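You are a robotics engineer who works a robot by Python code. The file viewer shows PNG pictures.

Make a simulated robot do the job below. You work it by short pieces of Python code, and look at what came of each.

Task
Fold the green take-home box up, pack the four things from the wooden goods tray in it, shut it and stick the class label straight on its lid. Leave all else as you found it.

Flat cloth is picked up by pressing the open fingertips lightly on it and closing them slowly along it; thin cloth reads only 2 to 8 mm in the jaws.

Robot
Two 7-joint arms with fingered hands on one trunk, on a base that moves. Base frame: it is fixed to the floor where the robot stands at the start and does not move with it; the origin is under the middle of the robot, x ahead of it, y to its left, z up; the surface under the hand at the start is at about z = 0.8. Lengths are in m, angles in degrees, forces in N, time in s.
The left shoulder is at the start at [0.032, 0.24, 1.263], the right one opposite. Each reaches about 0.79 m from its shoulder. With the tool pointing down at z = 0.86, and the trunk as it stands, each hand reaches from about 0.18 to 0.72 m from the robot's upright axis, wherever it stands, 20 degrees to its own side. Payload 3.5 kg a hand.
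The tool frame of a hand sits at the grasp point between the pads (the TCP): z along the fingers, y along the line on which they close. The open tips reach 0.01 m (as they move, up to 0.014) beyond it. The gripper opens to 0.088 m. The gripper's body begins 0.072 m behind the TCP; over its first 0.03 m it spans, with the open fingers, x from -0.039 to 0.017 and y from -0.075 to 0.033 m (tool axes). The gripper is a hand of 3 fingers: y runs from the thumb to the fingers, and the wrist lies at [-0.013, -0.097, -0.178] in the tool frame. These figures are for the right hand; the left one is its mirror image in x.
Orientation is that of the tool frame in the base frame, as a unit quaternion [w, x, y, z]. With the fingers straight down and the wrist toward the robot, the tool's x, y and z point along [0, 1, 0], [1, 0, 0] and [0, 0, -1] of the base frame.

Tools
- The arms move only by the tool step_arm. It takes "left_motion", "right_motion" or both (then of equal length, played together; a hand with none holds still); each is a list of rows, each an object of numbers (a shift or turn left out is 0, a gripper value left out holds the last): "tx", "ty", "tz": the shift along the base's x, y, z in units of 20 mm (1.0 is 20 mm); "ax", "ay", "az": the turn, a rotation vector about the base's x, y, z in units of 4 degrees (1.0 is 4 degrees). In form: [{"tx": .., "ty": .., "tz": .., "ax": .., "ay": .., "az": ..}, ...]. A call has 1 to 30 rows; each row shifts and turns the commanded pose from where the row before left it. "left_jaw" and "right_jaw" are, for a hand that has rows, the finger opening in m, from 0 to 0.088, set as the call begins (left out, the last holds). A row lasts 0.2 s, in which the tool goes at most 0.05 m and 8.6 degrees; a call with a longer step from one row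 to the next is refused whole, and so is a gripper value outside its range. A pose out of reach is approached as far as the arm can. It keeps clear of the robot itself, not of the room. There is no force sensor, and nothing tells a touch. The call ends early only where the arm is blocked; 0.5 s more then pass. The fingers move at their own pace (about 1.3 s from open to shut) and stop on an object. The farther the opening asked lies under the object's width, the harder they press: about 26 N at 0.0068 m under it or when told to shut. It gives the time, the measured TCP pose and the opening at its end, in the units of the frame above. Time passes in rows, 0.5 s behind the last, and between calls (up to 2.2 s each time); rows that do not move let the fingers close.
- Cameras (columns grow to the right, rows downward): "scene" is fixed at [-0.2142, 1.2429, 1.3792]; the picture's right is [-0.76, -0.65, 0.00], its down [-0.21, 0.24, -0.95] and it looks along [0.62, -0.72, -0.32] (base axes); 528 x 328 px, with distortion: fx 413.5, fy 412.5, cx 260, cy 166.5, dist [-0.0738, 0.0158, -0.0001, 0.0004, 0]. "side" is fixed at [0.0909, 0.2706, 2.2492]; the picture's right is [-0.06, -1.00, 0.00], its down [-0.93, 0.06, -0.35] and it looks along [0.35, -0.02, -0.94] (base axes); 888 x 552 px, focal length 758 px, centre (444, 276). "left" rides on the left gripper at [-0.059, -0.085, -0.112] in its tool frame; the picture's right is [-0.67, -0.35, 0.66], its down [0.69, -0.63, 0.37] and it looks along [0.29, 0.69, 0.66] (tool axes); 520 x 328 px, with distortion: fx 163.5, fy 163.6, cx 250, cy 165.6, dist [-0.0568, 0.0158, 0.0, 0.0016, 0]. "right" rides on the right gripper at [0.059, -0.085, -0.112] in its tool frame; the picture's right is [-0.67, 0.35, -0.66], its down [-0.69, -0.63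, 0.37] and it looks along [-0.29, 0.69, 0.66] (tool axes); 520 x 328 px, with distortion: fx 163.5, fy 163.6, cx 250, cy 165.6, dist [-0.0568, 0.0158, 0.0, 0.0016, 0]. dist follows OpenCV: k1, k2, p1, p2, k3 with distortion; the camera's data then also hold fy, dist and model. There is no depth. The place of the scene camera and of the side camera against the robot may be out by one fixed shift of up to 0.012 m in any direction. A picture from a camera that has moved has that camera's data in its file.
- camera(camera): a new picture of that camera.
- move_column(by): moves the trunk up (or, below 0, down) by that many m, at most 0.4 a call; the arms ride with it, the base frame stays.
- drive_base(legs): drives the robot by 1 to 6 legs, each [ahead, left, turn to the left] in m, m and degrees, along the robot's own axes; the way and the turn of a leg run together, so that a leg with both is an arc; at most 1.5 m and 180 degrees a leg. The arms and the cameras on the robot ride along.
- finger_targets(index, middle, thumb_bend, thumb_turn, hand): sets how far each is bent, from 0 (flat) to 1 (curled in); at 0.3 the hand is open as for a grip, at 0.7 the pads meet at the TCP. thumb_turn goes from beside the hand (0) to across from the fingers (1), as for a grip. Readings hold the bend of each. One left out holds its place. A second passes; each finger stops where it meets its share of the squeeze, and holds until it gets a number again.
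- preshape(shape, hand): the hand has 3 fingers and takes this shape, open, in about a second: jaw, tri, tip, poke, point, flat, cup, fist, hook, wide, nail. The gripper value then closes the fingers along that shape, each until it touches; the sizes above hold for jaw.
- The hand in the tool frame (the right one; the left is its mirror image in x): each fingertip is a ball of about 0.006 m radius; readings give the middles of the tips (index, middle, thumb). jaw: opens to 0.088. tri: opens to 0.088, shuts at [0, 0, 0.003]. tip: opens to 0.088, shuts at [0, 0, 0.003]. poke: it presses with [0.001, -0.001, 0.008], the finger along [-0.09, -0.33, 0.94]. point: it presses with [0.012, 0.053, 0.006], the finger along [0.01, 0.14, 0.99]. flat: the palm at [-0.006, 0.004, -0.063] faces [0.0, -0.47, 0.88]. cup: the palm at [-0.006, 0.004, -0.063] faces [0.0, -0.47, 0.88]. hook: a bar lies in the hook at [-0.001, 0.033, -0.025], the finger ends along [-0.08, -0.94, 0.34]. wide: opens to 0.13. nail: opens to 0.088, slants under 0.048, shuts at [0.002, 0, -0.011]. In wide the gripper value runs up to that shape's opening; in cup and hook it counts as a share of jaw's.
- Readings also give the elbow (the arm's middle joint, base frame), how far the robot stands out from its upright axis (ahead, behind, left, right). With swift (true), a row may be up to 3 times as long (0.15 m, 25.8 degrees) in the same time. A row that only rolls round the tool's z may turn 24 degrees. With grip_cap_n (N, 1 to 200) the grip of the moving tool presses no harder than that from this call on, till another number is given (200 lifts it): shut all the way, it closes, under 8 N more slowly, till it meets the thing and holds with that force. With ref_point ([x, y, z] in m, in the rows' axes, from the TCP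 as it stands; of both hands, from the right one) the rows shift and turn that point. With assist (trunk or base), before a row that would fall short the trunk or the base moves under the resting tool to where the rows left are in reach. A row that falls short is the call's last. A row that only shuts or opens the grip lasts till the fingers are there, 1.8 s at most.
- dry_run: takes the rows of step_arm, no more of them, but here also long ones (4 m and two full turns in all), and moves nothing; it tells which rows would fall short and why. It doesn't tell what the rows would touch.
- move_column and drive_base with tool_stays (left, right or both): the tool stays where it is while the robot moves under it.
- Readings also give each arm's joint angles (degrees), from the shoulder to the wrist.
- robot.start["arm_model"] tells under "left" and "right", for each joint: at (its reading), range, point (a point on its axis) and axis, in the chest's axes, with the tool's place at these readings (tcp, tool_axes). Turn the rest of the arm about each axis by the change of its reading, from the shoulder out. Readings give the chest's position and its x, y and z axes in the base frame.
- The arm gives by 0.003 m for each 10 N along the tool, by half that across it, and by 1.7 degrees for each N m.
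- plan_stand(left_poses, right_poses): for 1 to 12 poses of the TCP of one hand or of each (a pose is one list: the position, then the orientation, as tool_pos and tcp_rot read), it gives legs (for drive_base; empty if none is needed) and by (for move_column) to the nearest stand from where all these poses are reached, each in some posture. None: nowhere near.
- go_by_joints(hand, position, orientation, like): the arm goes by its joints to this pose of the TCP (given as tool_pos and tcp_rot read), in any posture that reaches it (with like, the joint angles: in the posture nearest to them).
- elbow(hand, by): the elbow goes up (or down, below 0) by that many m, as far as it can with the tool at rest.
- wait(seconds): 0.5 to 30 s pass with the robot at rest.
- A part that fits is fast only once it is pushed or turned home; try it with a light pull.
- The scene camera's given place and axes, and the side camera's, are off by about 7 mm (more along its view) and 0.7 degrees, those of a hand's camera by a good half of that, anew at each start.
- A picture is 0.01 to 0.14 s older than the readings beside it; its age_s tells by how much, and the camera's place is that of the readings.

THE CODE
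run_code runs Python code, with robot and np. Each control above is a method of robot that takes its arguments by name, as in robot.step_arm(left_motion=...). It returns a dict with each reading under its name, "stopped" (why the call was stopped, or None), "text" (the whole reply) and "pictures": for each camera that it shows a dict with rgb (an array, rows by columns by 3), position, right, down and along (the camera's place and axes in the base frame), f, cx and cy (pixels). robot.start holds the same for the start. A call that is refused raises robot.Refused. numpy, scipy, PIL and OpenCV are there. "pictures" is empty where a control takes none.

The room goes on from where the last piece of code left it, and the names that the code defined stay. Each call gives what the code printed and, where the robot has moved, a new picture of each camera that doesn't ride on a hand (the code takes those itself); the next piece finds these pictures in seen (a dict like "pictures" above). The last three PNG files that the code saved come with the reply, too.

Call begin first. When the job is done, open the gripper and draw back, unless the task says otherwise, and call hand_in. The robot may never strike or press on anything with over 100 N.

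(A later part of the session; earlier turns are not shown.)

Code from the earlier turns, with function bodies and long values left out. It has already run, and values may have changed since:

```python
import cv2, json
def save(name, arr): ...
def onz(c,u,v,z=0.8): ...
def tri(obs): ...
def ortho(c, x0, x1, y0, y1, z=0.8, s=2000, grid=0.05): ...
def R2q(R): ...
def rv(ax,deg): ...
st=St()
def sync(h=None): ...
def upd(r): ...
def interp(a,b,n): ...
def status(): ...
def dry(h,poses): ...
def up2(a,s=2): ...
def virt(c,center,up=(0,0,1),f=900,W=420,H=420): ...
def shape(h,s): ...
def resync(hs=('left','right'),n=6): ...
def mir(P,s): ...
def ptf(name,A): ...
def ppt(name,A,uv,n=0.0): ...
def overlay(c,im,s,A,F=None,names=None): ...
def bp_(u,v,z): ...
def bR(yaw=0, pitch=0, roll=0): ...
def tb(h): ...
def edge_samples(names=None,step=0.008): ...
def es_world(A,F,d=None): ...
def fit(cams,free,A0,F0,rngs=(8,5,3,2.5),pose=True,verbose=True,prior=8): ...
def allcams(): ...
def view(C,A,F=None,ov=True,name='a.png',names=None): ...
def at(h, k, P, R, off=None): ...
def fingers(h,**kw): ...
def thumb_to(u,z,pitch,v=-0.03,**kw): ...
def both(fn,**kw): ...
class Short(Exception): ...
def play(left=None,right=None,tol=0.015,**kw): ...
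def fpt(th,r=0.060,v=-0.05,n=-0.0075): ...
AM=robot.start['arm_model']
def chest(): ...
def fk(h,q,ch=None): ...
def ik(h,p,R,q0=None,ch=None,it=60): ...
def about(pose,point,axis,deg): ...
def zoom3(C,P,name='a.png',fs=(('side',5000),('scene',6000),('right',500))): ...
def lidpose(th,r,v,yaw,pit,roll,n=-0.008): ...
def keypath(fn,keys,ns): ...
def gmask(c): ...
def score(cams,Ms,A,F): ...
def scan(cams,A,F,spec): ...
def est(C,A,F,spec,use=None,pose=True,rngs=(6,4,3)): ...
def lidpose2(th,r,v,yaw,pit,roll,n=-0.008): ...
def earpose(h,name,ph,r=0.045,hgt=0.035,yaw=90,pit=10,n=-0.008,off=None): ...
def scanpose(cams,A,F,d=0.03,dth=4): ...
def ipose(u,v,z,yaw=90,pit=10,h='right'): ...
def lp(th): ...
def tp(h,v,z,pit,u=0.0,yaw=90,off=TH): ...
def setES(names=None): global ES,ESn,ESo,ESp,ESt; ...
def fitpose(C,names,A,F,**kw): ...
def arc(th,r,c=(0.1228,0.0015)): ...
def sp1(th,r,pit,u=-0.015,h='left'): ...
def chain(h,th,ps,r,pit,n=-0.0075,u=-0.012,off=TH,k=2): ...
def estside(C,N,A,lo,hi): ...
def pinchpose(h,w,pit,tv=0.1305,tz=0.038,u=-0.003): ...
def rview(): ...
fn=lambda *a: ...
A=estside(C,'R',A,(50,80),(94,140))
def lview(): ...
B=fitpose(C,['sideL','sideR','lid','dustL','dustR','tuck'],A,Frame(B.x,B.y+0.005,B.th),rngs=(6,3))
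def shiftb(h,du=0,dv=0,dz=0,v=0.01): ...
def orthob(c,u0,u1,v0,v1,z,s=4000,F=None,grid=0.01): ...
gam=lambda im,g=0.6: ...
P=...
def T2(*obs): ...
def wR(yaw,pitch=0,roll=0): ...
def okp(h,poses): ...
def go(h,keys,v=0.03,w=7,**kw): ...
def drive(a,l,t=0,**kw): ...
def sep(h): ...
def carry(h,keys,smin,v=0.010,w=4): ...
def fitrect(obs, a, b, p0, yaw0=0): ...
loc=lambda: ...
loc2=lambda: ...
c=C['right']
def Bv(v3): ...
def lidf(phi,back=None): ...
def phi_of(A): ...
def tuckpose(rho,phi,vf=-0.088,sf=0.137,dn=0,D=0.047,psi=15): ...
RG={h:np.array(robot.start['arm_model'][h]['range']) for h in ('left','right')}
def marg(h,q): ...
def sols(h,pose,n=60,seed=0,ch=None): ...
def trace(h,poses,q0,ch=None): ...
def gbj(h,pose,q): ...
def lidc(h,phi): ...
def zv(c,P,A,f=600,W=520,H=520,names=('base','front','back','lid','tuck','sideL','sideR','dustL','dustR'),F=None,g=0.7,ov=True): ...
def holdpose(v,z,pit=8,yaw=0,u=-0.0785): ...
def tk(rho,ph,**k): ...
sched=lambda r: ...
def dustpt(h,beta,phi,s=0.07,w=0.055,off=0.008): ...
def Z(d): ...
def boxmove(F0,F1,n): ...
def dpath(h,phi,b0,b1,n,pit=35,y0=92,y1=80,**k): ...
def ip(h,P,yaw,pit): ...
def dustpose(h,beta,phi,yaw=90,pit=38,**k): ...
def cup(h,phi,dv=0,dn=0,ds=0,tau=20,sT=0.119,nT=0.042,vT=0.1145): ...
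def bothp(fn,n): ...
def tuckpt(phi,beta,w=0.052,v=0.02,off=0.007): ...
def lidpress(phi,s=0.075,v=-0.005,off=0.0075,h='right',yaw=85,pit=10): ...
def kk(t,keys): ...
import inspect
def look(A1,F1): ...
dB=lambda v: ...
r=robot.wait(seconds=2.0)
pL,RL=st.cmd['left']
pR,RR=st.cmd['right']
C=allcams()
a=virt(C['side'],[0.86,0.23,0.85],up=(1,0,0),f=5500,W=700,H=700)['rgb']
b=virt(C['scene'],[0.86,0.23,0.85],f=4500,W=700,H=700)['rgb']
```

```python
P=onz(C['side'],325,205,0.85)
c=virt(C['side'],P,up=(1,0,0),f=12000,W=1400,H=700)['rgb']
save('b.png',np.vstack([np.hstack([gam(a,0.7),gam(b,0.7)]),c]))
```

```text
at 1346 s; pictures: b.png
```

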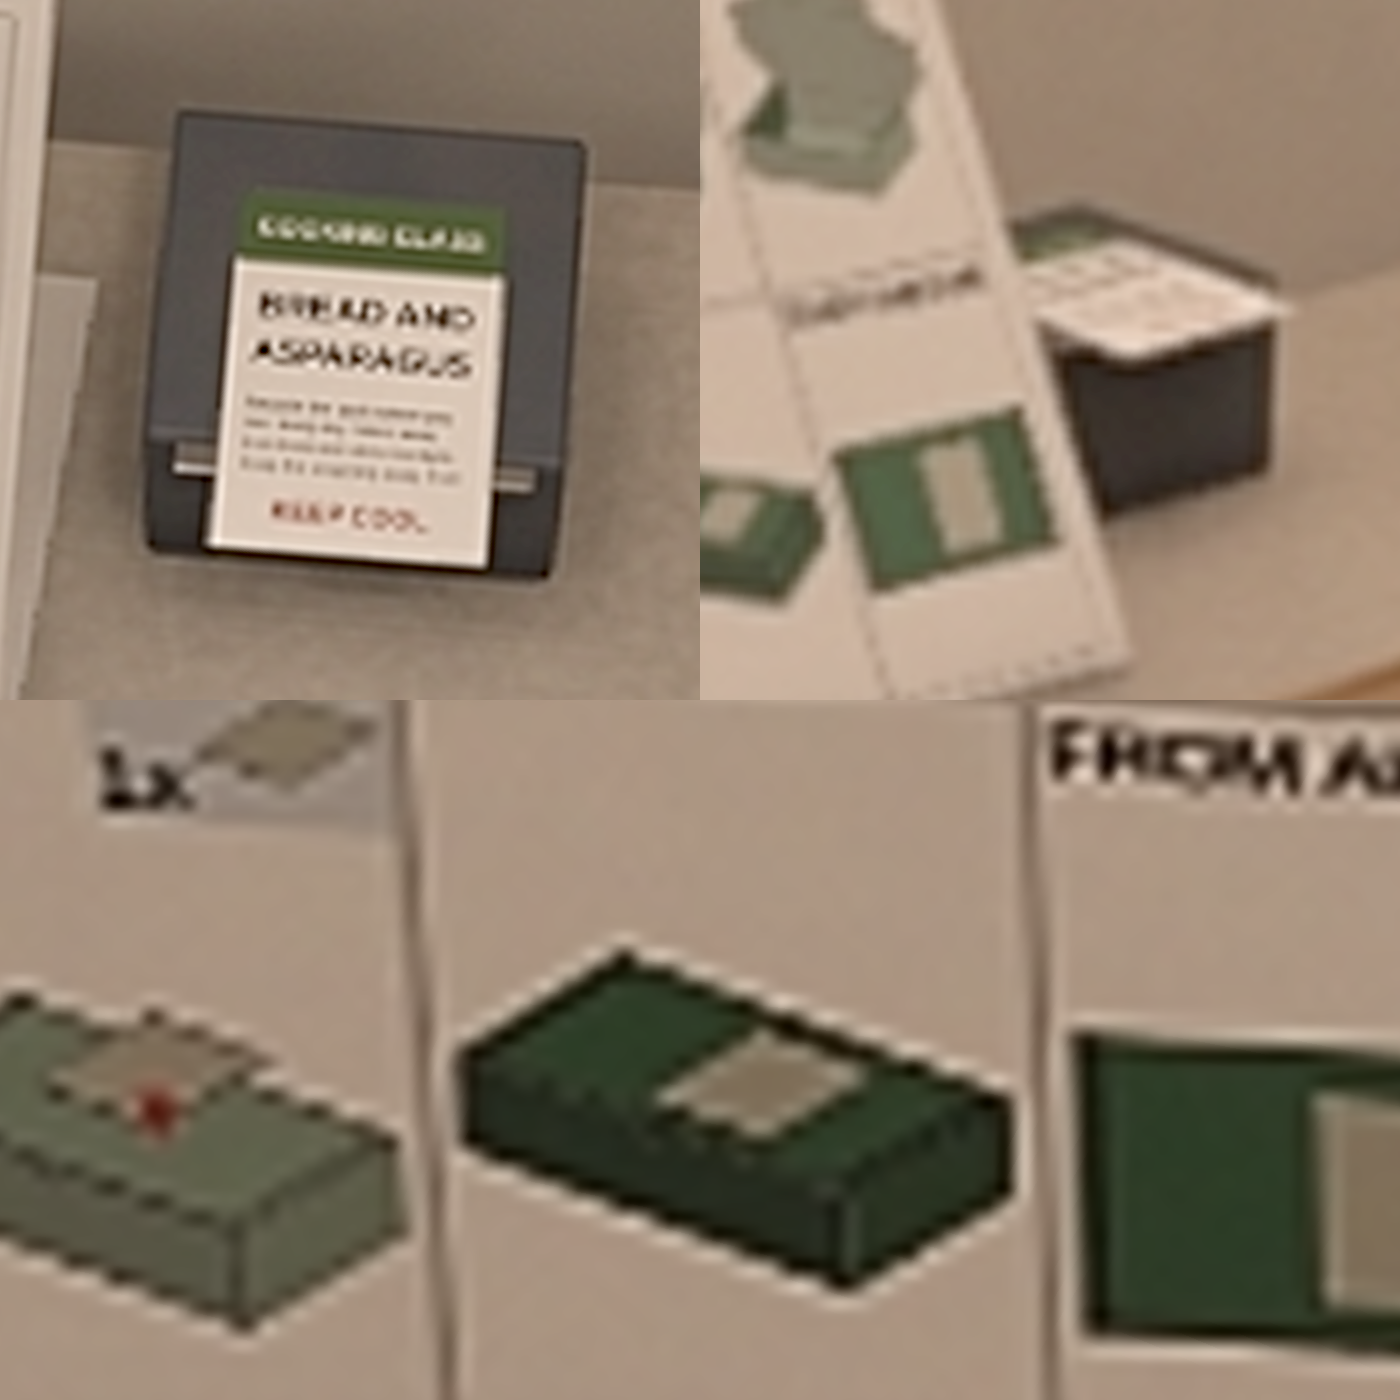

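```python
im=C['side']['rgb']
a=cv2.resize(im[178:242,262:398],None,fx=11,fy=11,interpolation=cv2.INTER_CUBIC)
b=cv2.resize(C['scene']['rgb'][160:210,146:228],None,fx=14,fy=14,interpolation=cv2.INTER_CUBIC)
W=max(a.shape[1],b.shape[1]); pad=lambda x:np.pad(x,((0,0),(0,W-x.shape[1]),(0,0)))
save('b.png',np.vstack([pad(gam(a,0.7)),pad(gam(b,0.7))]))
print(im[214,346:390,1]); print(im[200:230,371,1])
```

```text
[173 128 126 151  48  31  63  60  61  59  58  60  61  61  61  61  60  59  53  77 122 112 111 111 110 109 110 110 112 122  47  57  60  61  60  60  62  49  41
  31 183 136 137 151]
[149 150 150 152 161 124  43  54  59 125 114 109 109 110 109 109 110 109 109 109 112 118  45  50  49 174 151 148 148 147]
at 1346 s; pictures: b.png
```

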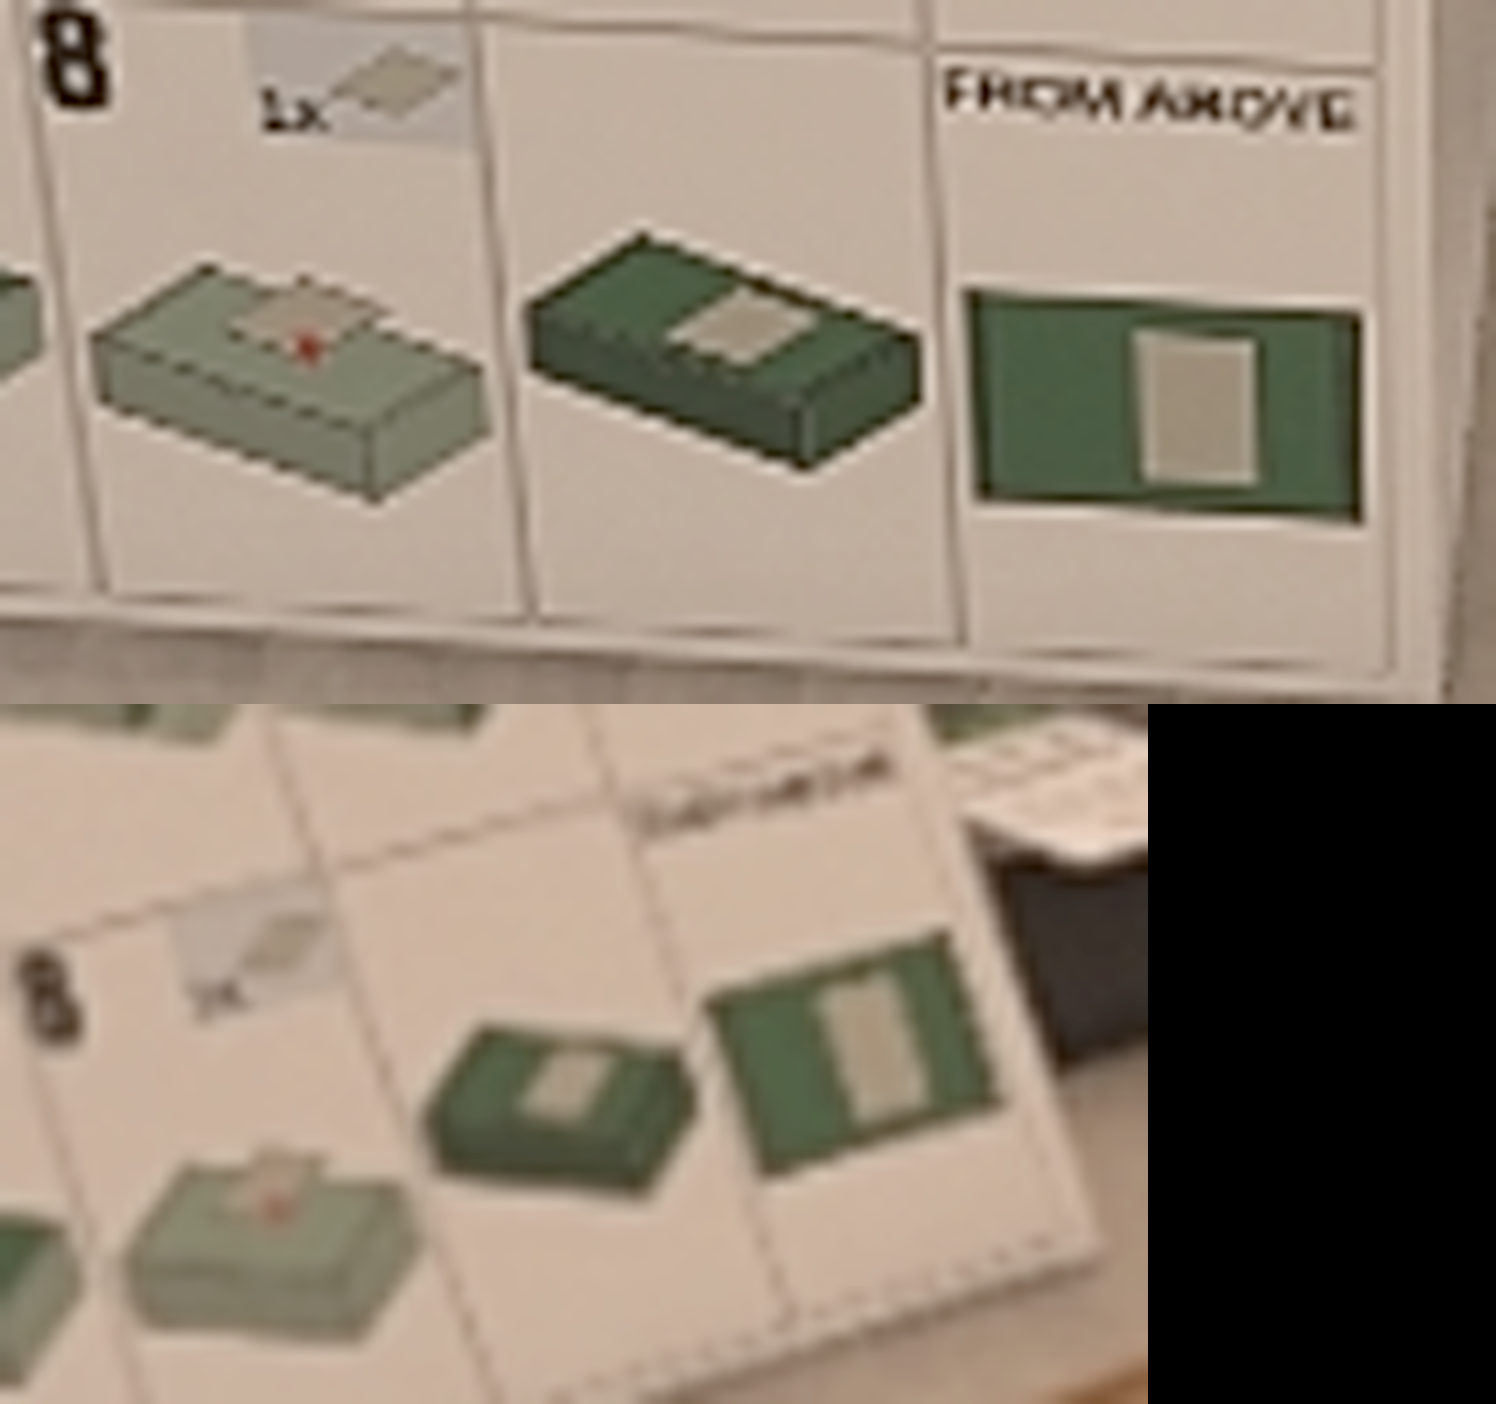

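```python
va=virt(C['side'],[0.86,0.23,0.85],up=(1,0,0),f=5500,W=700,H=700); vb=virt(C['scene'],[0.86,0.23,0.85],f=4500,W=700,H=700)
for nm,o1,o2 in (('nearL',(208,547),(432,362)),('nearR',(488,568),(597,312)),('hdrR',(504,278),(422,240)),('dispFarR',(586,143),(378,205)),('dispBotR',(550,580),(572,470))):
    print(nm,tri([(va,*o1),(vb,*o2)]))
for z in (0.86,0.87):
    print(z,[np.round(onz(va,*p,z),4) for p in ((208,547),(488,568),(507,208),(245,190))])
print(RG)
print(st.last['text'])
```

```text
nearL (array([0.781 , 0.2692, 0.8762]), [array([3.2, 4.8]), array([-4.5, -2. ])])
nearR (array([0.7773, 0.1924, 0.8758]), [array([-0.1, -0.2]), array([0.2, 0.1])])
hdrR (array([0.8684, 0.1869, 0.8787]), [array([-0.3, -0.4]), array([0.3, 0.2])])
dispFarR (array([0.9161, 0.1625, 0.8753]), [array([-1. , -1.5]), array([1.3, 0.6])])
dispBotR (array([0.8094, 0.1702, 0.8037]), [array([0.6, 0.9]), array([-0.8, -0.3])])
0.86 [array([0.7907, 0.2702, 0.86  ]), array([0.7852, 0.1915, 0.86  ]), array([0.9023, 0.1846, 0.86  ]), array([0.9072, 0.2608, 0.86  ])]
0.87 [array([0.7857, 0.2701, 0.87  ]), array([0.7802, 0.1921, 0.87  ]), array([0.8965, 0.1852, 0.87  ]), array([0.9013, 0.2609, 0.87  ])]
{'left': array([[ -66.,  170.],
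       [ -23.,  147.],
       [-147.,  147.],
       [   2.,  144.],
       [-164.,  164.],
       [-164.,  164.],
       [-172.,  172.]]), 'right': array([[ -66.,  170.],
       [ -23.,  147.],
       [-147.,  147.],
       [   2.,  144.],
       [-164.,  164.],
       [-164.,  164.],
       [-172.,  172.]])}
time: 1345.8
left_tool_pos: [0.2919, -0.0637, 0.9883]
left_tcp_rot: [0.079, 0.912, 0.4, 0.038]
left_opening: 0.0
left_shape: point
left_bend: [0.29, 1.0, 0.98, 0.87]
left_fingertips: [[-0.0107, 0.0537, 0.0003], [0.0074, -0.006, -0.0485], [-0.0145, 0.0262, -0.0216]]
left_joint angles: [24.7, 54.0, -23.1, 137.4, 72.3, -82.4, 45.5]
left_elbow: [0.0682, 0.2613, 1.0457]
right_tool_pos: [0.3661, -0.3014, 0.9933]
right_tcp_rot: [0.007, 0.064, 0.994, 0.087]
right_opening: 0.0805
right_shape: point
right_bend: [0.29, 1.0, 0.98, 0.87]
right_fingertips: [[0.0112, 0.0528, -0.0002], [-0.0083, -0.0064, -0.0489], [0.0155, 0.0246, -0.0217]]
right_joint angles: [111.9, 52.9, -127.8, 97.9, 2.2, 30.8, 71.6]
right_elbow: [0.1878, -0.5713, 1.3363]
left joints allow a turn about the tool's z of: [280.0, -60.0]
right joints allow a turn about the tool's z of: [180.0, -360.0]
trunk travel left (down, up): [-0.285, 0.169]
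robot x, y, heading: [-0.1088, -0.2011, -2.0]
stands out: [0.528, 0.26, 0.541, 0.434]
chest position: [-0.1101, -0.1985, 1.2098]
chest axes: [[0.9961, -0.037, -0.0795], [0.0371, 0.9993, -0.0005], [0.0795, -0.0024, 0.9968]]
at 1346 s; pictures: none, as the robot has not moved
```

```python
def RU(yaw=0,dn=0,roll=0):
    R0=np.array([[0,0,1],[-1,0,0],[0,-1,0]],float)  # columns x,y,z : thumb on top, fingers forward
    return rv('z',yaw)@rv('y',dn)@rv('x',roll)@R0
print(RU(),np.linalg.det(RU()))
LP=np.array([0.787,0.2305,0.873])
for h in ('right','left'):
  for nm,R in (('A0',RU(-4,0)),('A10',RU(-4,10)),('B60',wR(-4,60))):
    ps=[list(map(float,np.r_[LP+d,R2q(R)])) for d in ([0,0,0],[-0.06,0,0],[-0.03,0,0.06])]
    try:
        r=robot.plan_stand(**{h+'_poses':ps}); print(h,nm,r['text'][:300])
    except Exception as e: print(h,nm,e)
for h in ('right','left'): print(h,AM[h]['point'][0],AM[h]['point'][3],AM[h]['point'][5],AM[h]['tcp'])
```

```text
[[ 0.  0.  1.]
 [-1.  0.  0.]
 [ 0. -1.  0.]] 1.0
right A0 legs: [[0.15, 0.375, 0.0], [0.0, 0.0, 15.0]]
by: -0.2
right A10 legs: [[0.15, 0.375, 0.0], [0.0, 0.0, 15.0]]
by: -0.2
right B60 legs: [[0.15, 0.45, 0.0]]
by: -0.2
left A0 legs: [[0.15, 0.075, 0.0]]
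by: -0.2
left A10 legs: [[0.15, 0.075, 0.0]]
by: -0.2
left B60 legs: [[0.15, 0.075, 0.0]]
by: -0.2
right [0.0371, -0.173, 0.0011] [0.2661, -0.1988, -0.2024] [0.4367, -0.1566, 0.0249] [0.541, -0.1439, -0.1487]
left [0.0371, 0.173, 0.0011] [0.2047, 0.1699, -0.2449] [0.3405, 0.208, 0.0054] [0.4447, 0.1953, -0.1682]
at 1346 s; pictures: scene, side
```

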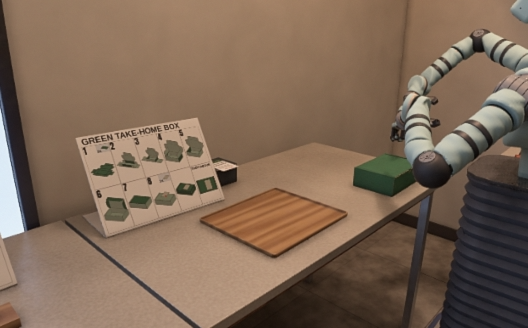

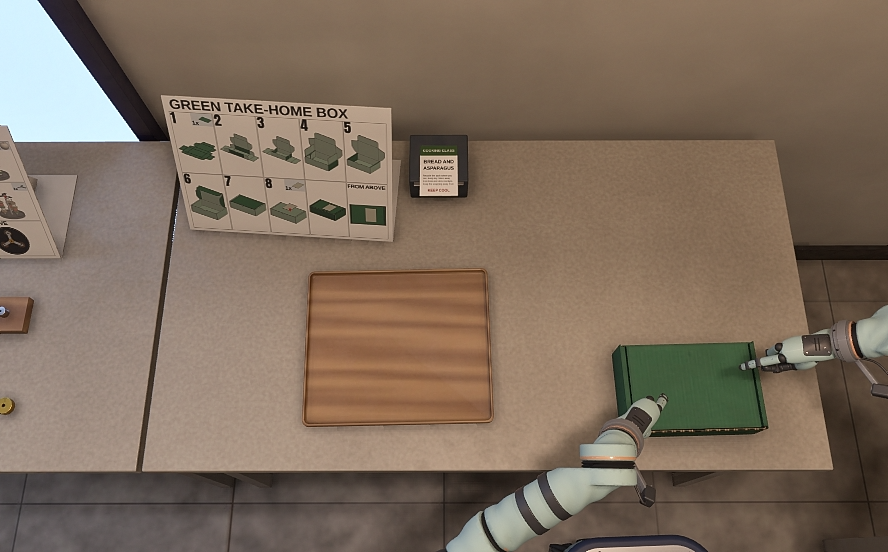

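```python
def chs(x,y,t,z,bow=5): 
    R=rv('z',t)@rv('y',bow); return (np.array([x,y,z]),R)
def show(h,pose,ch,n=40,k=6):
    S=sols(h,pose,n=n,ch=ch); seen_=[]
    for m,q,e in S:
        if all(np.abs(q-s).max()>25 for s in seen_):
            seen_.append(q); print('  ',round(m,1),np.round(q),np.round(e,3))
        if len(seen_)>=k: break
print('pick'); show('right',(LP,RU(-4,0)),chs(0.0,0.38,10,1.06))
print('place'); show('right',(bp_(-0.05,-0.02,0.10),RU(-3,15)),chs(-0.28,-0.03,0,1.06))
print('place2'); show('right',(bp_(-0.05,-0.02,0.10),RU(-3,15)),chs(-0.2,-0.03,0,1.15))
print('now'); show('right',(np.array([0.48,-0.39,1.12]),RU(-2,0)),None)
```

```text
pick
   60.6 [ 77.  44. -76.  63.  52. -58. -93.] [0.388 0.084 1.028]
   59.9 [  64.   37.  -45.   62.   41.  -67. -107.] [0.374 0.093 0.965]
   47.2 [  57.   24.  -18.   62.   26.  -72. -123.] [0.357 0.132 0.916]
   31.6 [  56.   10.    8.   62.    9.  -71. -140.] [0.342 0.189 0.893]
   26.1 [  97.   42. -118.   62. -138.   41.   83.] [0.397 0.12  1.106]
   21.1 [ 101.   40. -126.   62.   65.  -37.  -73.] [0.397 0.132 1.118]
place
   37.9 [  49.   34.  -27.  106.   68. -120.  -93.] [-0.002 -0.39   0.902]
   36.4 [ 91.  60. -89. 108.  76. -76. -76.] [ 0.023 -0.438  1.116]
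   23.7 [ 117.   54. -123.  107.   74.  -52.  -69.] [ 0.024 -0.385  1.208]
   22.0 [ 43.  -1.   3. 106. 125. 131. -39.] [-0.032 -0.237  0.834]
   20.1 [ 119.   52. -127.  107. -132.   49.   87.] [ 0.023 -0.376  1.217]
   7.3 [  75.   57.  -67.  107. -157.   89.   47.] [ 0.019 -0.448  1.051]
place2
   24.5 [ 21.   8. -12. 120. 136. 121. -20.] [-0.044 -0.297  0.868]
   23.8 [  33.   37.  -34.  120.   56. -114.  -88.] [ 0.008 -0.42   0.942]
   22.8 [ 101.   55. -119.  121.   55.  -68.  -45.] [ 0.115 -0.411  1.229]
   4.6 [ 32.  36. -32. 120. 159. 114.  15.] [ 0.005 -0.415  0.936]
   2.2 [ 118.   42. -141.  120. -162.   53.  125.] [ 0.126 -0.332  1.292]
   2.0 [  20.  -21.    6.  119.   15. -111. -152.] [-0.07  -0.158  0.881]
now
   31.9 [  47.   23.  -18.  112.   51. -118. -106.] [ 0.154 -0.524  1.025]
   31.0 [  61.   48.  -44.  113.   62. -103.  -85.] [ 0.17  -0.612  1.134]
   30.1 [ 89.  61. -80. 114.  64. -82. -71.] [ 0.173 -0.624  1.261]
   27.3 [ 43.   4.  -4. 112. 135. 120. -27.] [ 0.138 -0.438  0.991]
   11.6 [ 122.   55. -123.  113. -152.   58.   96.] [ 0.167 -0.563  1.382]
   11.4 [ 131.   49. -136.  113.   54.  -49.  -45.] [ 0.163 -0.526  1.414]
at 1346 s; pictures: none, as the robot has not moved
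```

```python
go('right',[np.array([0.40,-0.38,1.10])],v=0.03)
go('left',[(np.array([0.38,0.0,1.04]),wR(-15,25)),(np.array([0.45,0.02,1.11]),wR(0,35))],v=0.03)
status()
shape('right','jaw')
gbj('right',(np.array([0.48,-0.39,1.12]),RU(-2,0)),[80,58,-70,114,64,-88,-75])
C=allcams()
save('b.png',np.hstack([up2(C['left']['rgb'],1.5),up2(C['right']['rgb'],1.5)]))
```

```text
left [0.45   0.0203 1.1088] err [ 0.   0.3 -1.2] [0.3 0.4 0.3] open 0.0 q [34.8, 42.2, -12.9, 126.0, 39.4, -94.5, 70.1] elb [0.1198, 0.2113, 1.0313]
right [ 0.4001 -0.3813  1.1005] err [ 0.1 -1.3  0.5] [-0.1 -0.  -0.2] open 0.0805 q [119.4, 64.0, -126.3, 88.2, -17.5, 56.2, 77.7] elb [0.1453, -0.606, 1.3718]
stopped None
resync left [-0.7 -1.5  2.1]
resync right [ 0.4 -0.1 -0.1]
left [0.4489 0.0185 1.1105] err [-0.7 -0.6  0.1] [-0.  0. -0.] open 0.0 q [34.6, 41.2, -12.5, 125.8, 38.9, -94.4, 69.1] elb [0.1196, 0.2043, 1.032]
right [ 0.4794 -0.39    1.1213] err [-0.1 -0.3  1.4] [0.  0.  0.1] open 0.088 q [80.6, 59.6, -69.7, 114.6, 64.3, -87.7, -73.8] elb [0.1715, -0.6299, 1.2271]
at 1357 s; pictures: scene, side, b.png
```

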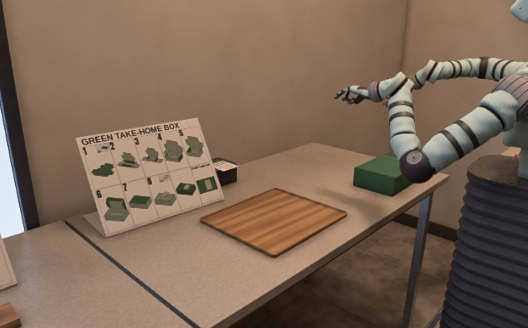

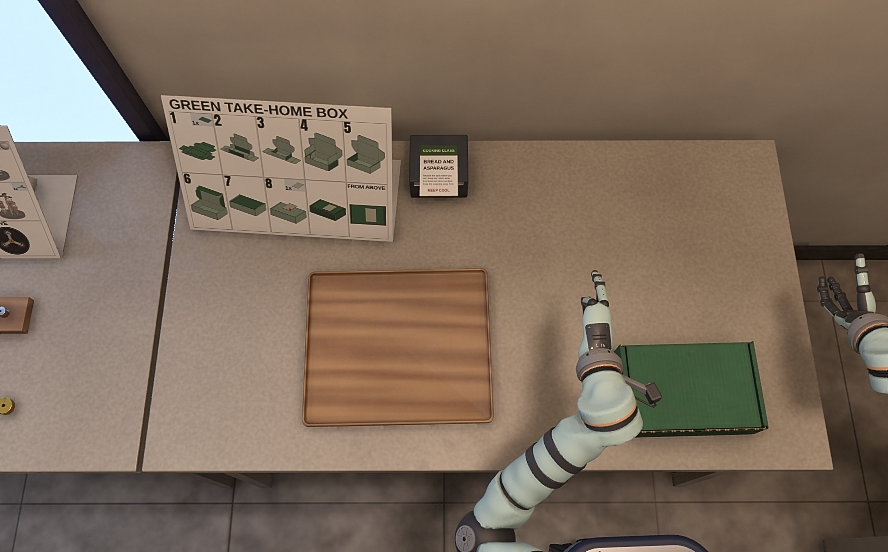

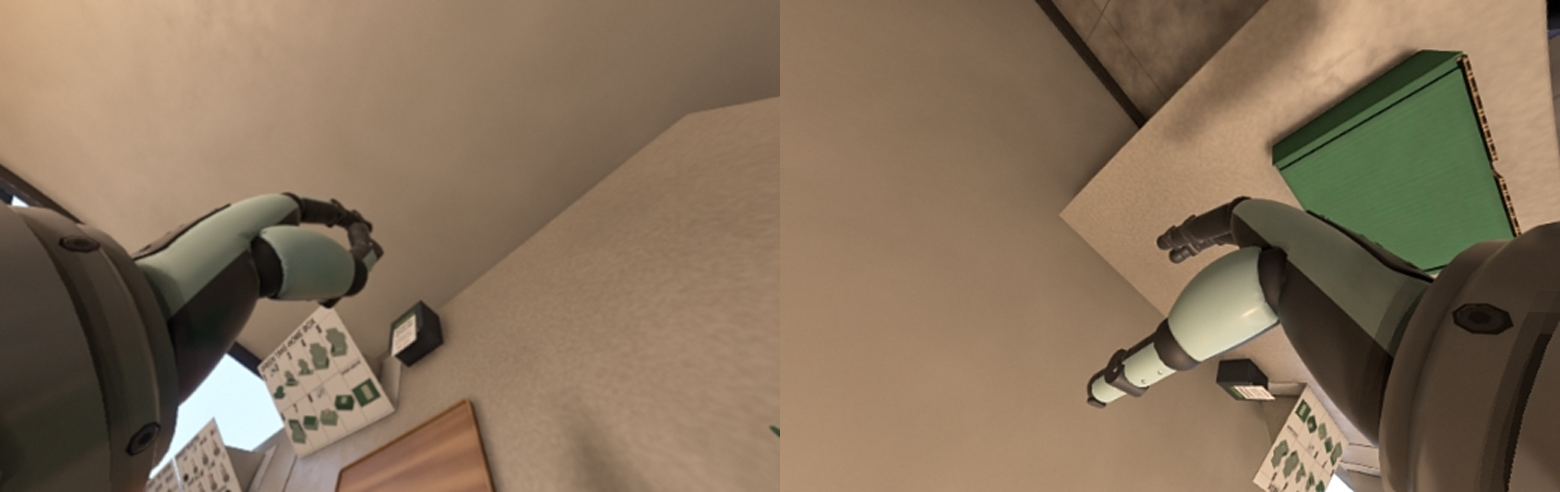

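```python
Cbox=C
def goto(x,y,t,**kw):
    bx,by,bt=st.last['robot x, y, heading']; d=Z(-bt)@np.array([x-bx,y-by,0])
    legs=[[float(d[0]),float(d[1]),0.0]]
    if abs(t-bt)>0.3: legs.append([0.0,0.0,float(t-bt)])
    r=robot.drive_base(legs=legs,**kw); upd(r); sync(); resync(); print('base',r['robot x, y, heading'],r['stopped'])
r=robot.elbow(hand='left',by=0.12); upd(r); print(r['left_elbow'],r['left_joint angles'])
goto(-0.06,0.40,-4)
status(); print(st.last['stands out'],st.last['chest position'])
C=allcams()
save('b.png',np.hstack([up2(C['left']['rgb'],1.5),up2(C['right']['rgb'],1.5)]))
```

```text
[0.1252, 0.2723, 1.1463] [47.7, 66.4, -37.0, 126.6, 40.7, -85.6, 94.8]
resync left [0.1 0.8 1.1]
resync right [ 0.1 -0.3  0.6]
base [-0.0547, 0.4038, -4.3] None
left [0.5092 0.6049 1.1103] err [-0.1  0.3 -0.1] [ 0.   0.1 -0.1] open 0.0 q [47.2, 66.2, -36.2, 126.6, 40.4, -85.3, 94.3] elb [0.1949, 0.8725, 1.1452]
right [0.5232 0.194  1.1188] err [-0.1 -1.1 -0.9] [ 0.   0.  -0.1] open 0.088 q [80.5, 59.5, -69.8, 114.4, 64.2, -87.7, -73.9] elb [0.2049, -0.0315, 1.2289]
[0.604, 0.261, 0.553, 0.481] [-0.0588, 0.4073, 1.2098]
at 1366 s; pictures: scene, side, b.png
```

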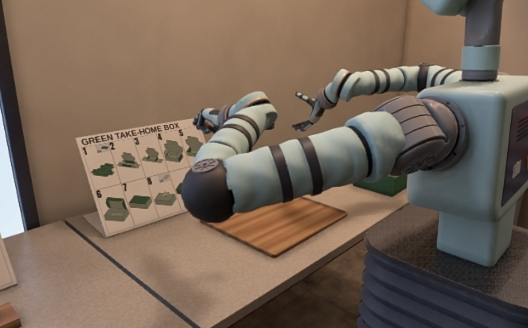

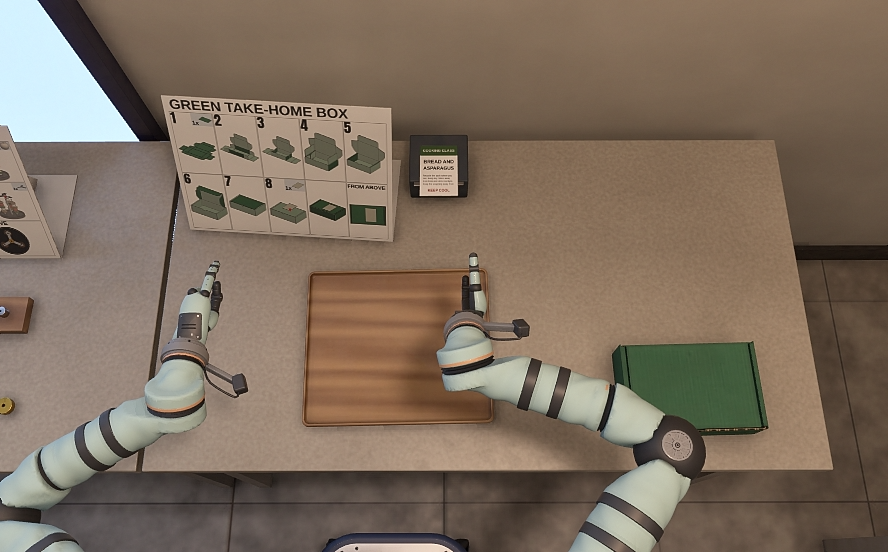

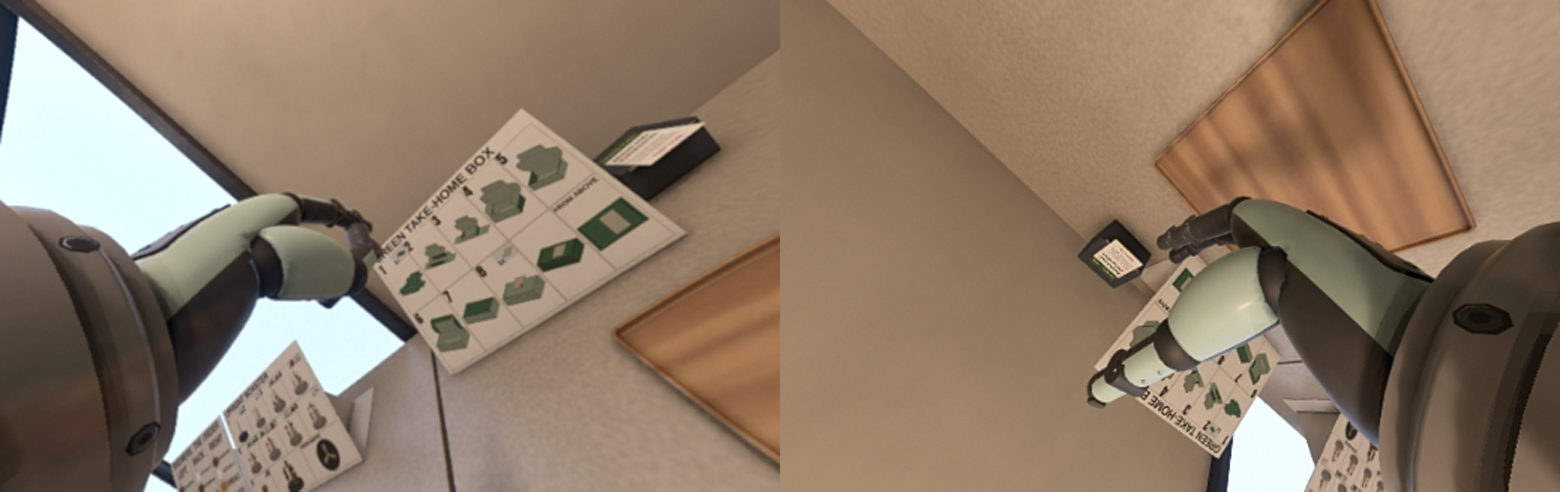

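```python
r=robot.move_column(by=-0.14); upd(r); sync(); resync(); print(r['stopped'],r['chest position'],r['chest axes'])
goto(0.012,0.40,-4.3)
status(); print(st.last['stands out'],st.last['chest position'])
print(dry('right',interp(st.cmd['right'],(LP,RU(-4,0)),10)))
C=allcams()
save('b.png',np.hstack([up2(C['left']['rgb'],1.5),up2(C['right']['rgb'],1.5)]))
```

```text
resync left [ 1.8  0.4 -0.9]
resync right [-0.7  0.4 -2. ]
None [-0.0076, 0.4018, 1.063] [[0.9656, -0.071, -0.25], [0.0733, 0.9973, -0.0002], [0.2494, -0.0182, 0.9682]]
resync left [ 0.5 -0.1 -0.3]
resync right [ 1.1  0.3 -0.3]
base [0.0086, 0.4037, -4.0] None
left [0.5766 0.6007 0.9699] err [ 0.7 -0.3 -0.3] [0.1 0.  0. ] open 0.0 q [39.5, 47.4, -7.9, 137.7, 45.7, -103.9, 77.4] elb [0.2888, 0.8194, 0.8811]
right [0.5902 0.1926 0.9806] err [0.7 0.8 0.5] [-0. -0. -0.] open 0.088 q [86.8, 65.7, -63.5, 127.1, 70.1, -99.6, -66.1] elb [0.3128, -0.0546, 1.0728]
[0.603, 0.26, 0.508, 0.495] [0.0597, 0.3981, 1.0628]
every row is in reach
right fingertips at the last pose, as now bent (base frame): [[0.789, 0.226, 0.823], [0.791, 0.239, 0.823], [0.788, 0.231, 0.923]]
at 1377 s; pictures: scene, side, b.png
```

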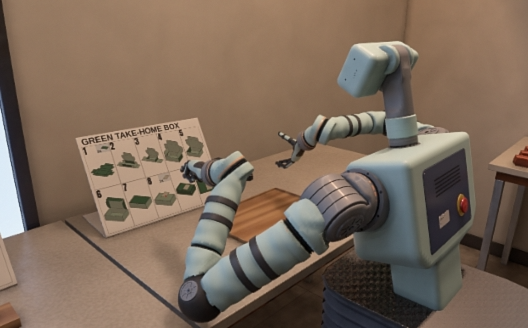

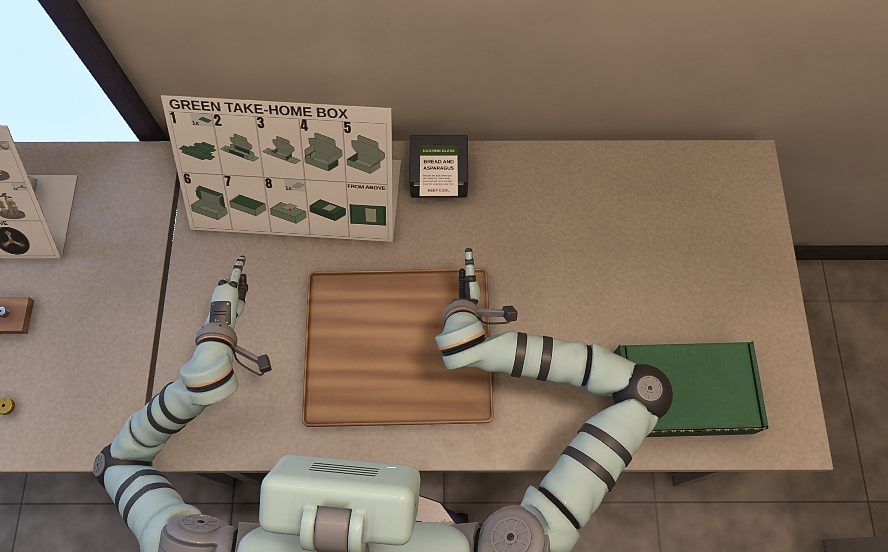

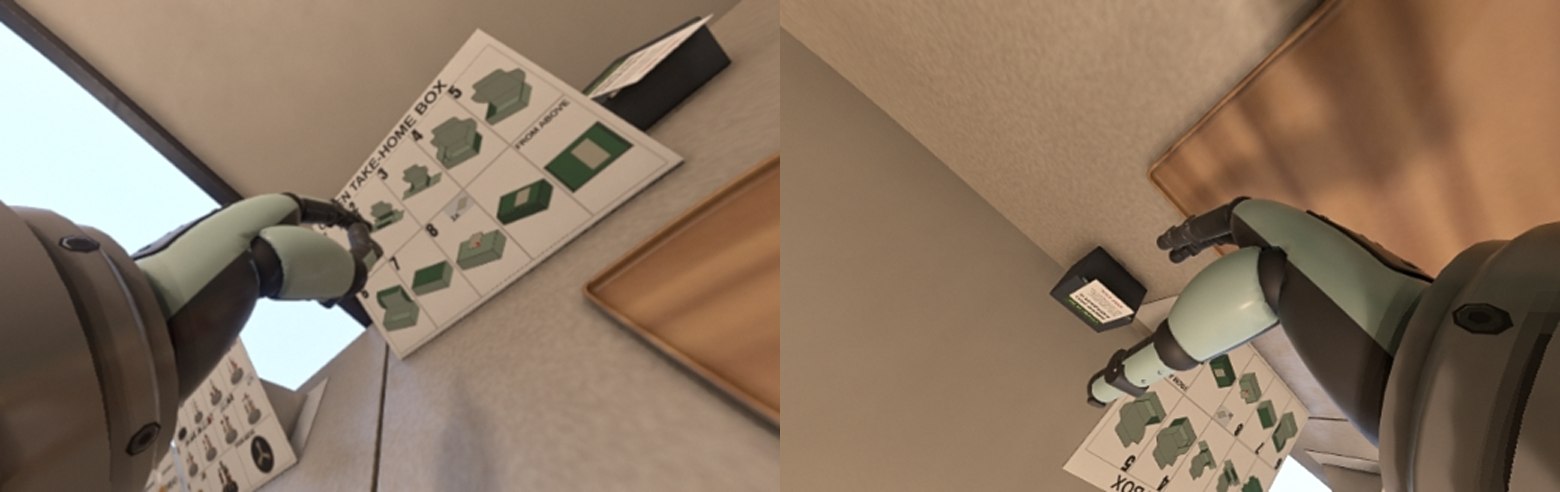

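```python
r=robot.elbow(hand='left',by=0.10); upd(r); print(r['left_elbow'],r['left_joint angles'])
go('right',[(np.array([0.66,0.22,0.95]),RU(-4,0)),(np.array([0.725,0.2345,0.90]),RU(-4,0))],v=0.02,right_jaw=0.032)
status()
C=allcams(); C1=C
save('b.png',np.hstack([up2(C['right']['rgb'],2),virt(C['right'],[0.83,0.23,0.873],f=700,W=656,H=656)['rgb']]))
print(st.last['right_fingertips'])
```

```text
[0.2902, 0.8766, 0.98] [47.4, 69.8, -24.1, 138.3, 46.4, -95.4, 97.3]
left [0.5763 0.6009 0.9704] err [ 0.4 -0.1  0.2] [-0.1  0.  -0. ] open 0.0 q [47.3, 69.8, -23.8, 138.4, 46.7, -95.3, 97.2] elb [0.2924, 0.8758, 0.9797]
right [0.7247 0.2339 0.9002] err [-0.3 -0.6  0.2] [0.1 0.2 0. ] open 0.0327 q [85.3, 43.8, -68.5, 88.9, 52.6, -78.2, -83.6] elb [0.3689, 0.0308, 1.0196]
[[0.0052, 0.0208, 0.0028], [-0.0094, 0.0228, 0.003], [0.0004, -0.0224, 0.0018]]
at 1381 s; pictures: scene, side, b.png
```

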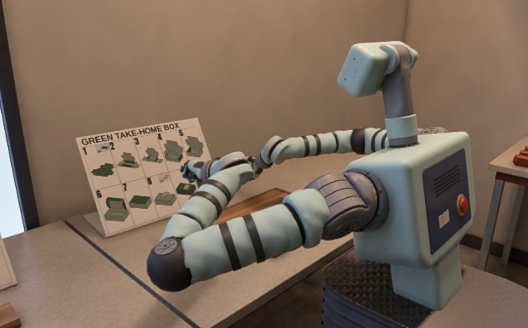

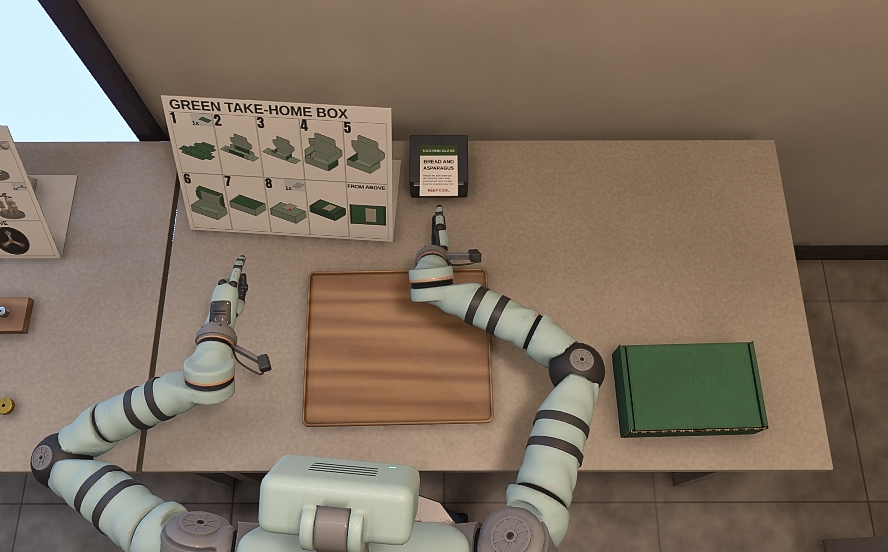

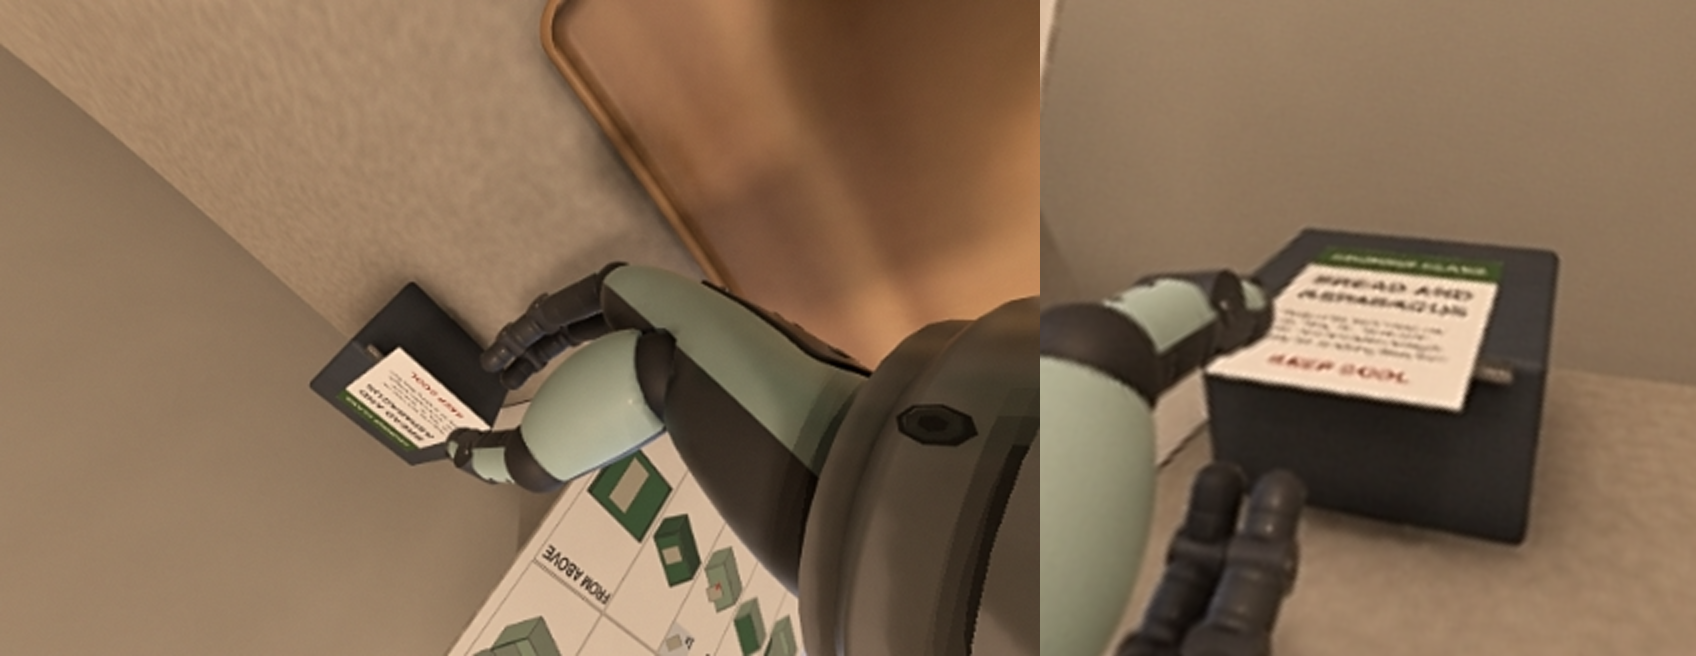

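```python
vr=virt(C['right'],[0.83,0.23,0.873],f=1400,W=780,H=600); vl=virt(C['left'],[0.81,0.23,0.873],f=2200,W=780,H=600)
vs=virt(C['side'],[0.84,0.23,0.873],up=(1,0,0),f=6000,W=780,H=600)
vc=virt(C['right'],[0.755,0.375,0.85],f=1500,W=780,H=600)
save('b.png',np.vstack([np.hstack([vr['rgb'],vl['rgb']]),np.hstack([vs['rgb'],vc['rgb']])]))
```

```text
at 1381 s; pictures: b.png
```

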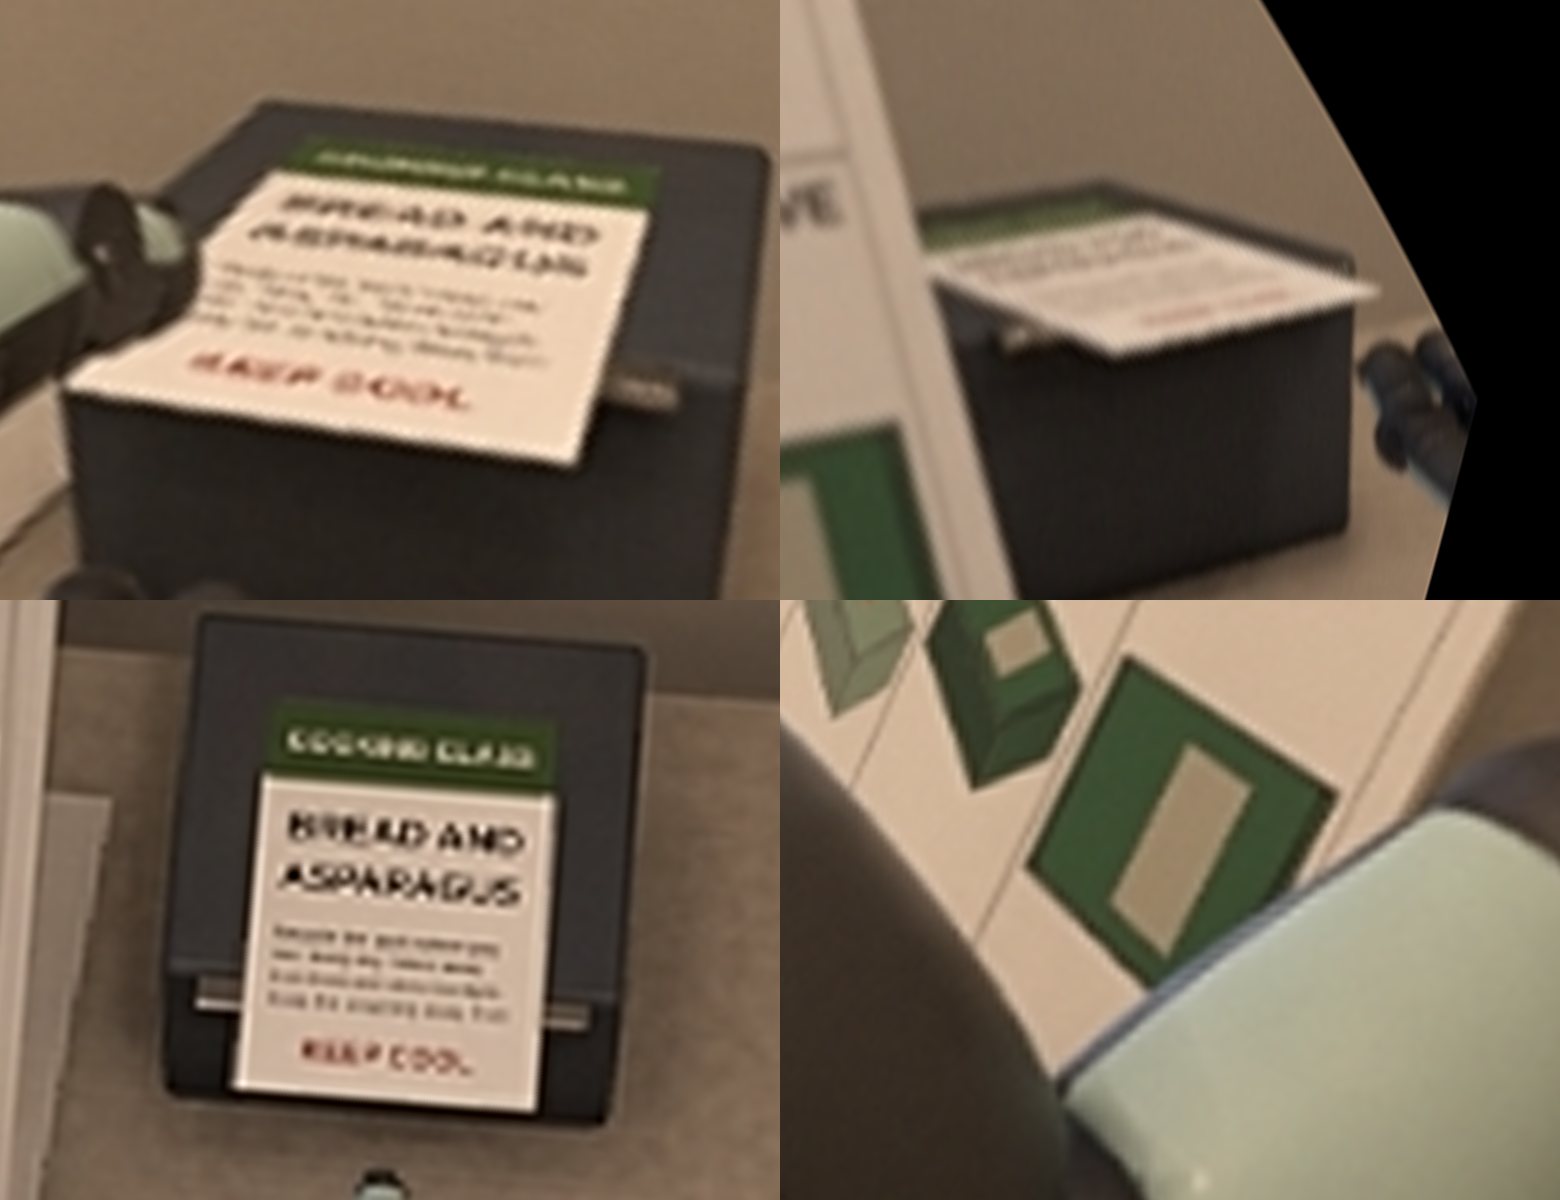

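```python
ob={'nearL':((57,386),(335,360),(233,486)),'nearR':((578,465),(603,290),(536,512)),'hdrR':((650,211),(367,213),(556,197)),'hdrL':((272,171),None,(263,172)),'farR':((663,167),(325,198),(560,122)),'farL':((310,133),None,(273,98)),'barR':((682,396),None,(587,420))}
LC={}
for k,o in ob.items():
    obs=[(c,*p) for c,p in zip((vr,vl,vs),o) if p]
    X,res=tri(obs); LC[k]=X; print(k,np.round(X,4),res, 'hand only' ,np.round(tri(obs[:2])[0],4))
# card homography: box corners TL,TR,BL and the (hidden) BR by line intersection
TL=np.array([346,55.]);TR=np.array([558,195.]);BL=np.array([247,266.])
def inter(a,b,c,d):
    h=lambda p:np.r_[p,1]; x=np.cross(np.cross(h(a),h(b)),np.cross(h(c),h(d))); return x[:2]/x[2]
BR=inter(TR,np.array([510,292.]),BL,np.array([372,389.])); print(BR)
Hm=cv2.getPerspectiveTransform(np.float32([TL,TR,BR,BL]),np.float32([[0,0],[1,0],[1,1],[0,1]]))
q=cv2.perspectiveTransform(np.float32([[[410,142],[472,189],[386,358],[330,303]]]),Hm)[0]; print(q,q.mean(0))
Hm=cv2.getPerspectiveTransform(np.float32([[965,290],[1362,313],[1365,524],[977,500]]),np.float32([[0,0],[1,0],[1,1],[0,1]]))
q=cv2.perspectiveTransform(np.float32([[[1133,331],[1256,339],[1258,486],[1143,480]]]),Hm)[0]; print(q,q.mean(0))
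```

```text
nearL [0.783  0.2705 0.8753] [array([ 6.4, 10.8]), array([-6.5, -9.9]), array([-1.6,  4.1])] hand only [0.7817 0.2709 0.8755]
nearR [0.7778 0.193  0.8758] [array([-0.3,  4.3]), array([-0.1, -1.8]), array([-0.3, -0.9])] hand only [0.7781 0.1929 0.8758]
hdrR [0.8694 0.1867 0.8768] [array([0.2, 3.8]), array([-0.6, -2.5]), array([-0.4, -0.3])] hand only [0.8694 0.1868 0.8768]
hdrL [0.8748 0.2637 0.878 ] [array([ 1.8, -0.5]), array([-1.3,  0.6])] hand only [0.8748 0.2637 0.878 ]
farR [0.8907 0.1849 0.8776] [array([0.7, 5.8]), array([-4.6, -5.5]), array([1.8, 2.7])] hand only [0.8893 0.185  0.8778]
farL [0.8968 0.2613 0.8789] [array([ 1.7, -0.4]), array([-1.4,  0.5])] hand only [0.8968 0.2613 0.8789]
barR [0.8054 0.1793 0.8734] [array([-0.4, -0. ]), array([ 0.2, -0. ])] hand only [0.8054 0.1793 0.8734]
[432.5275 448.559 ]
[[0.4269 0.1469]
 [0.7244 0.157 ]
 [0.7118 0.8711]
 [0.4159 0.8637]] [0.5697 0.5097]
[[0.4219 0.146 ]
 [0.7324 0.1498]
 [0.7278 0.8479]
 [0.4326 0.8529]] [0.5787 0.4992]
at 1381 s; pictures: none, as the robot has not moved
```

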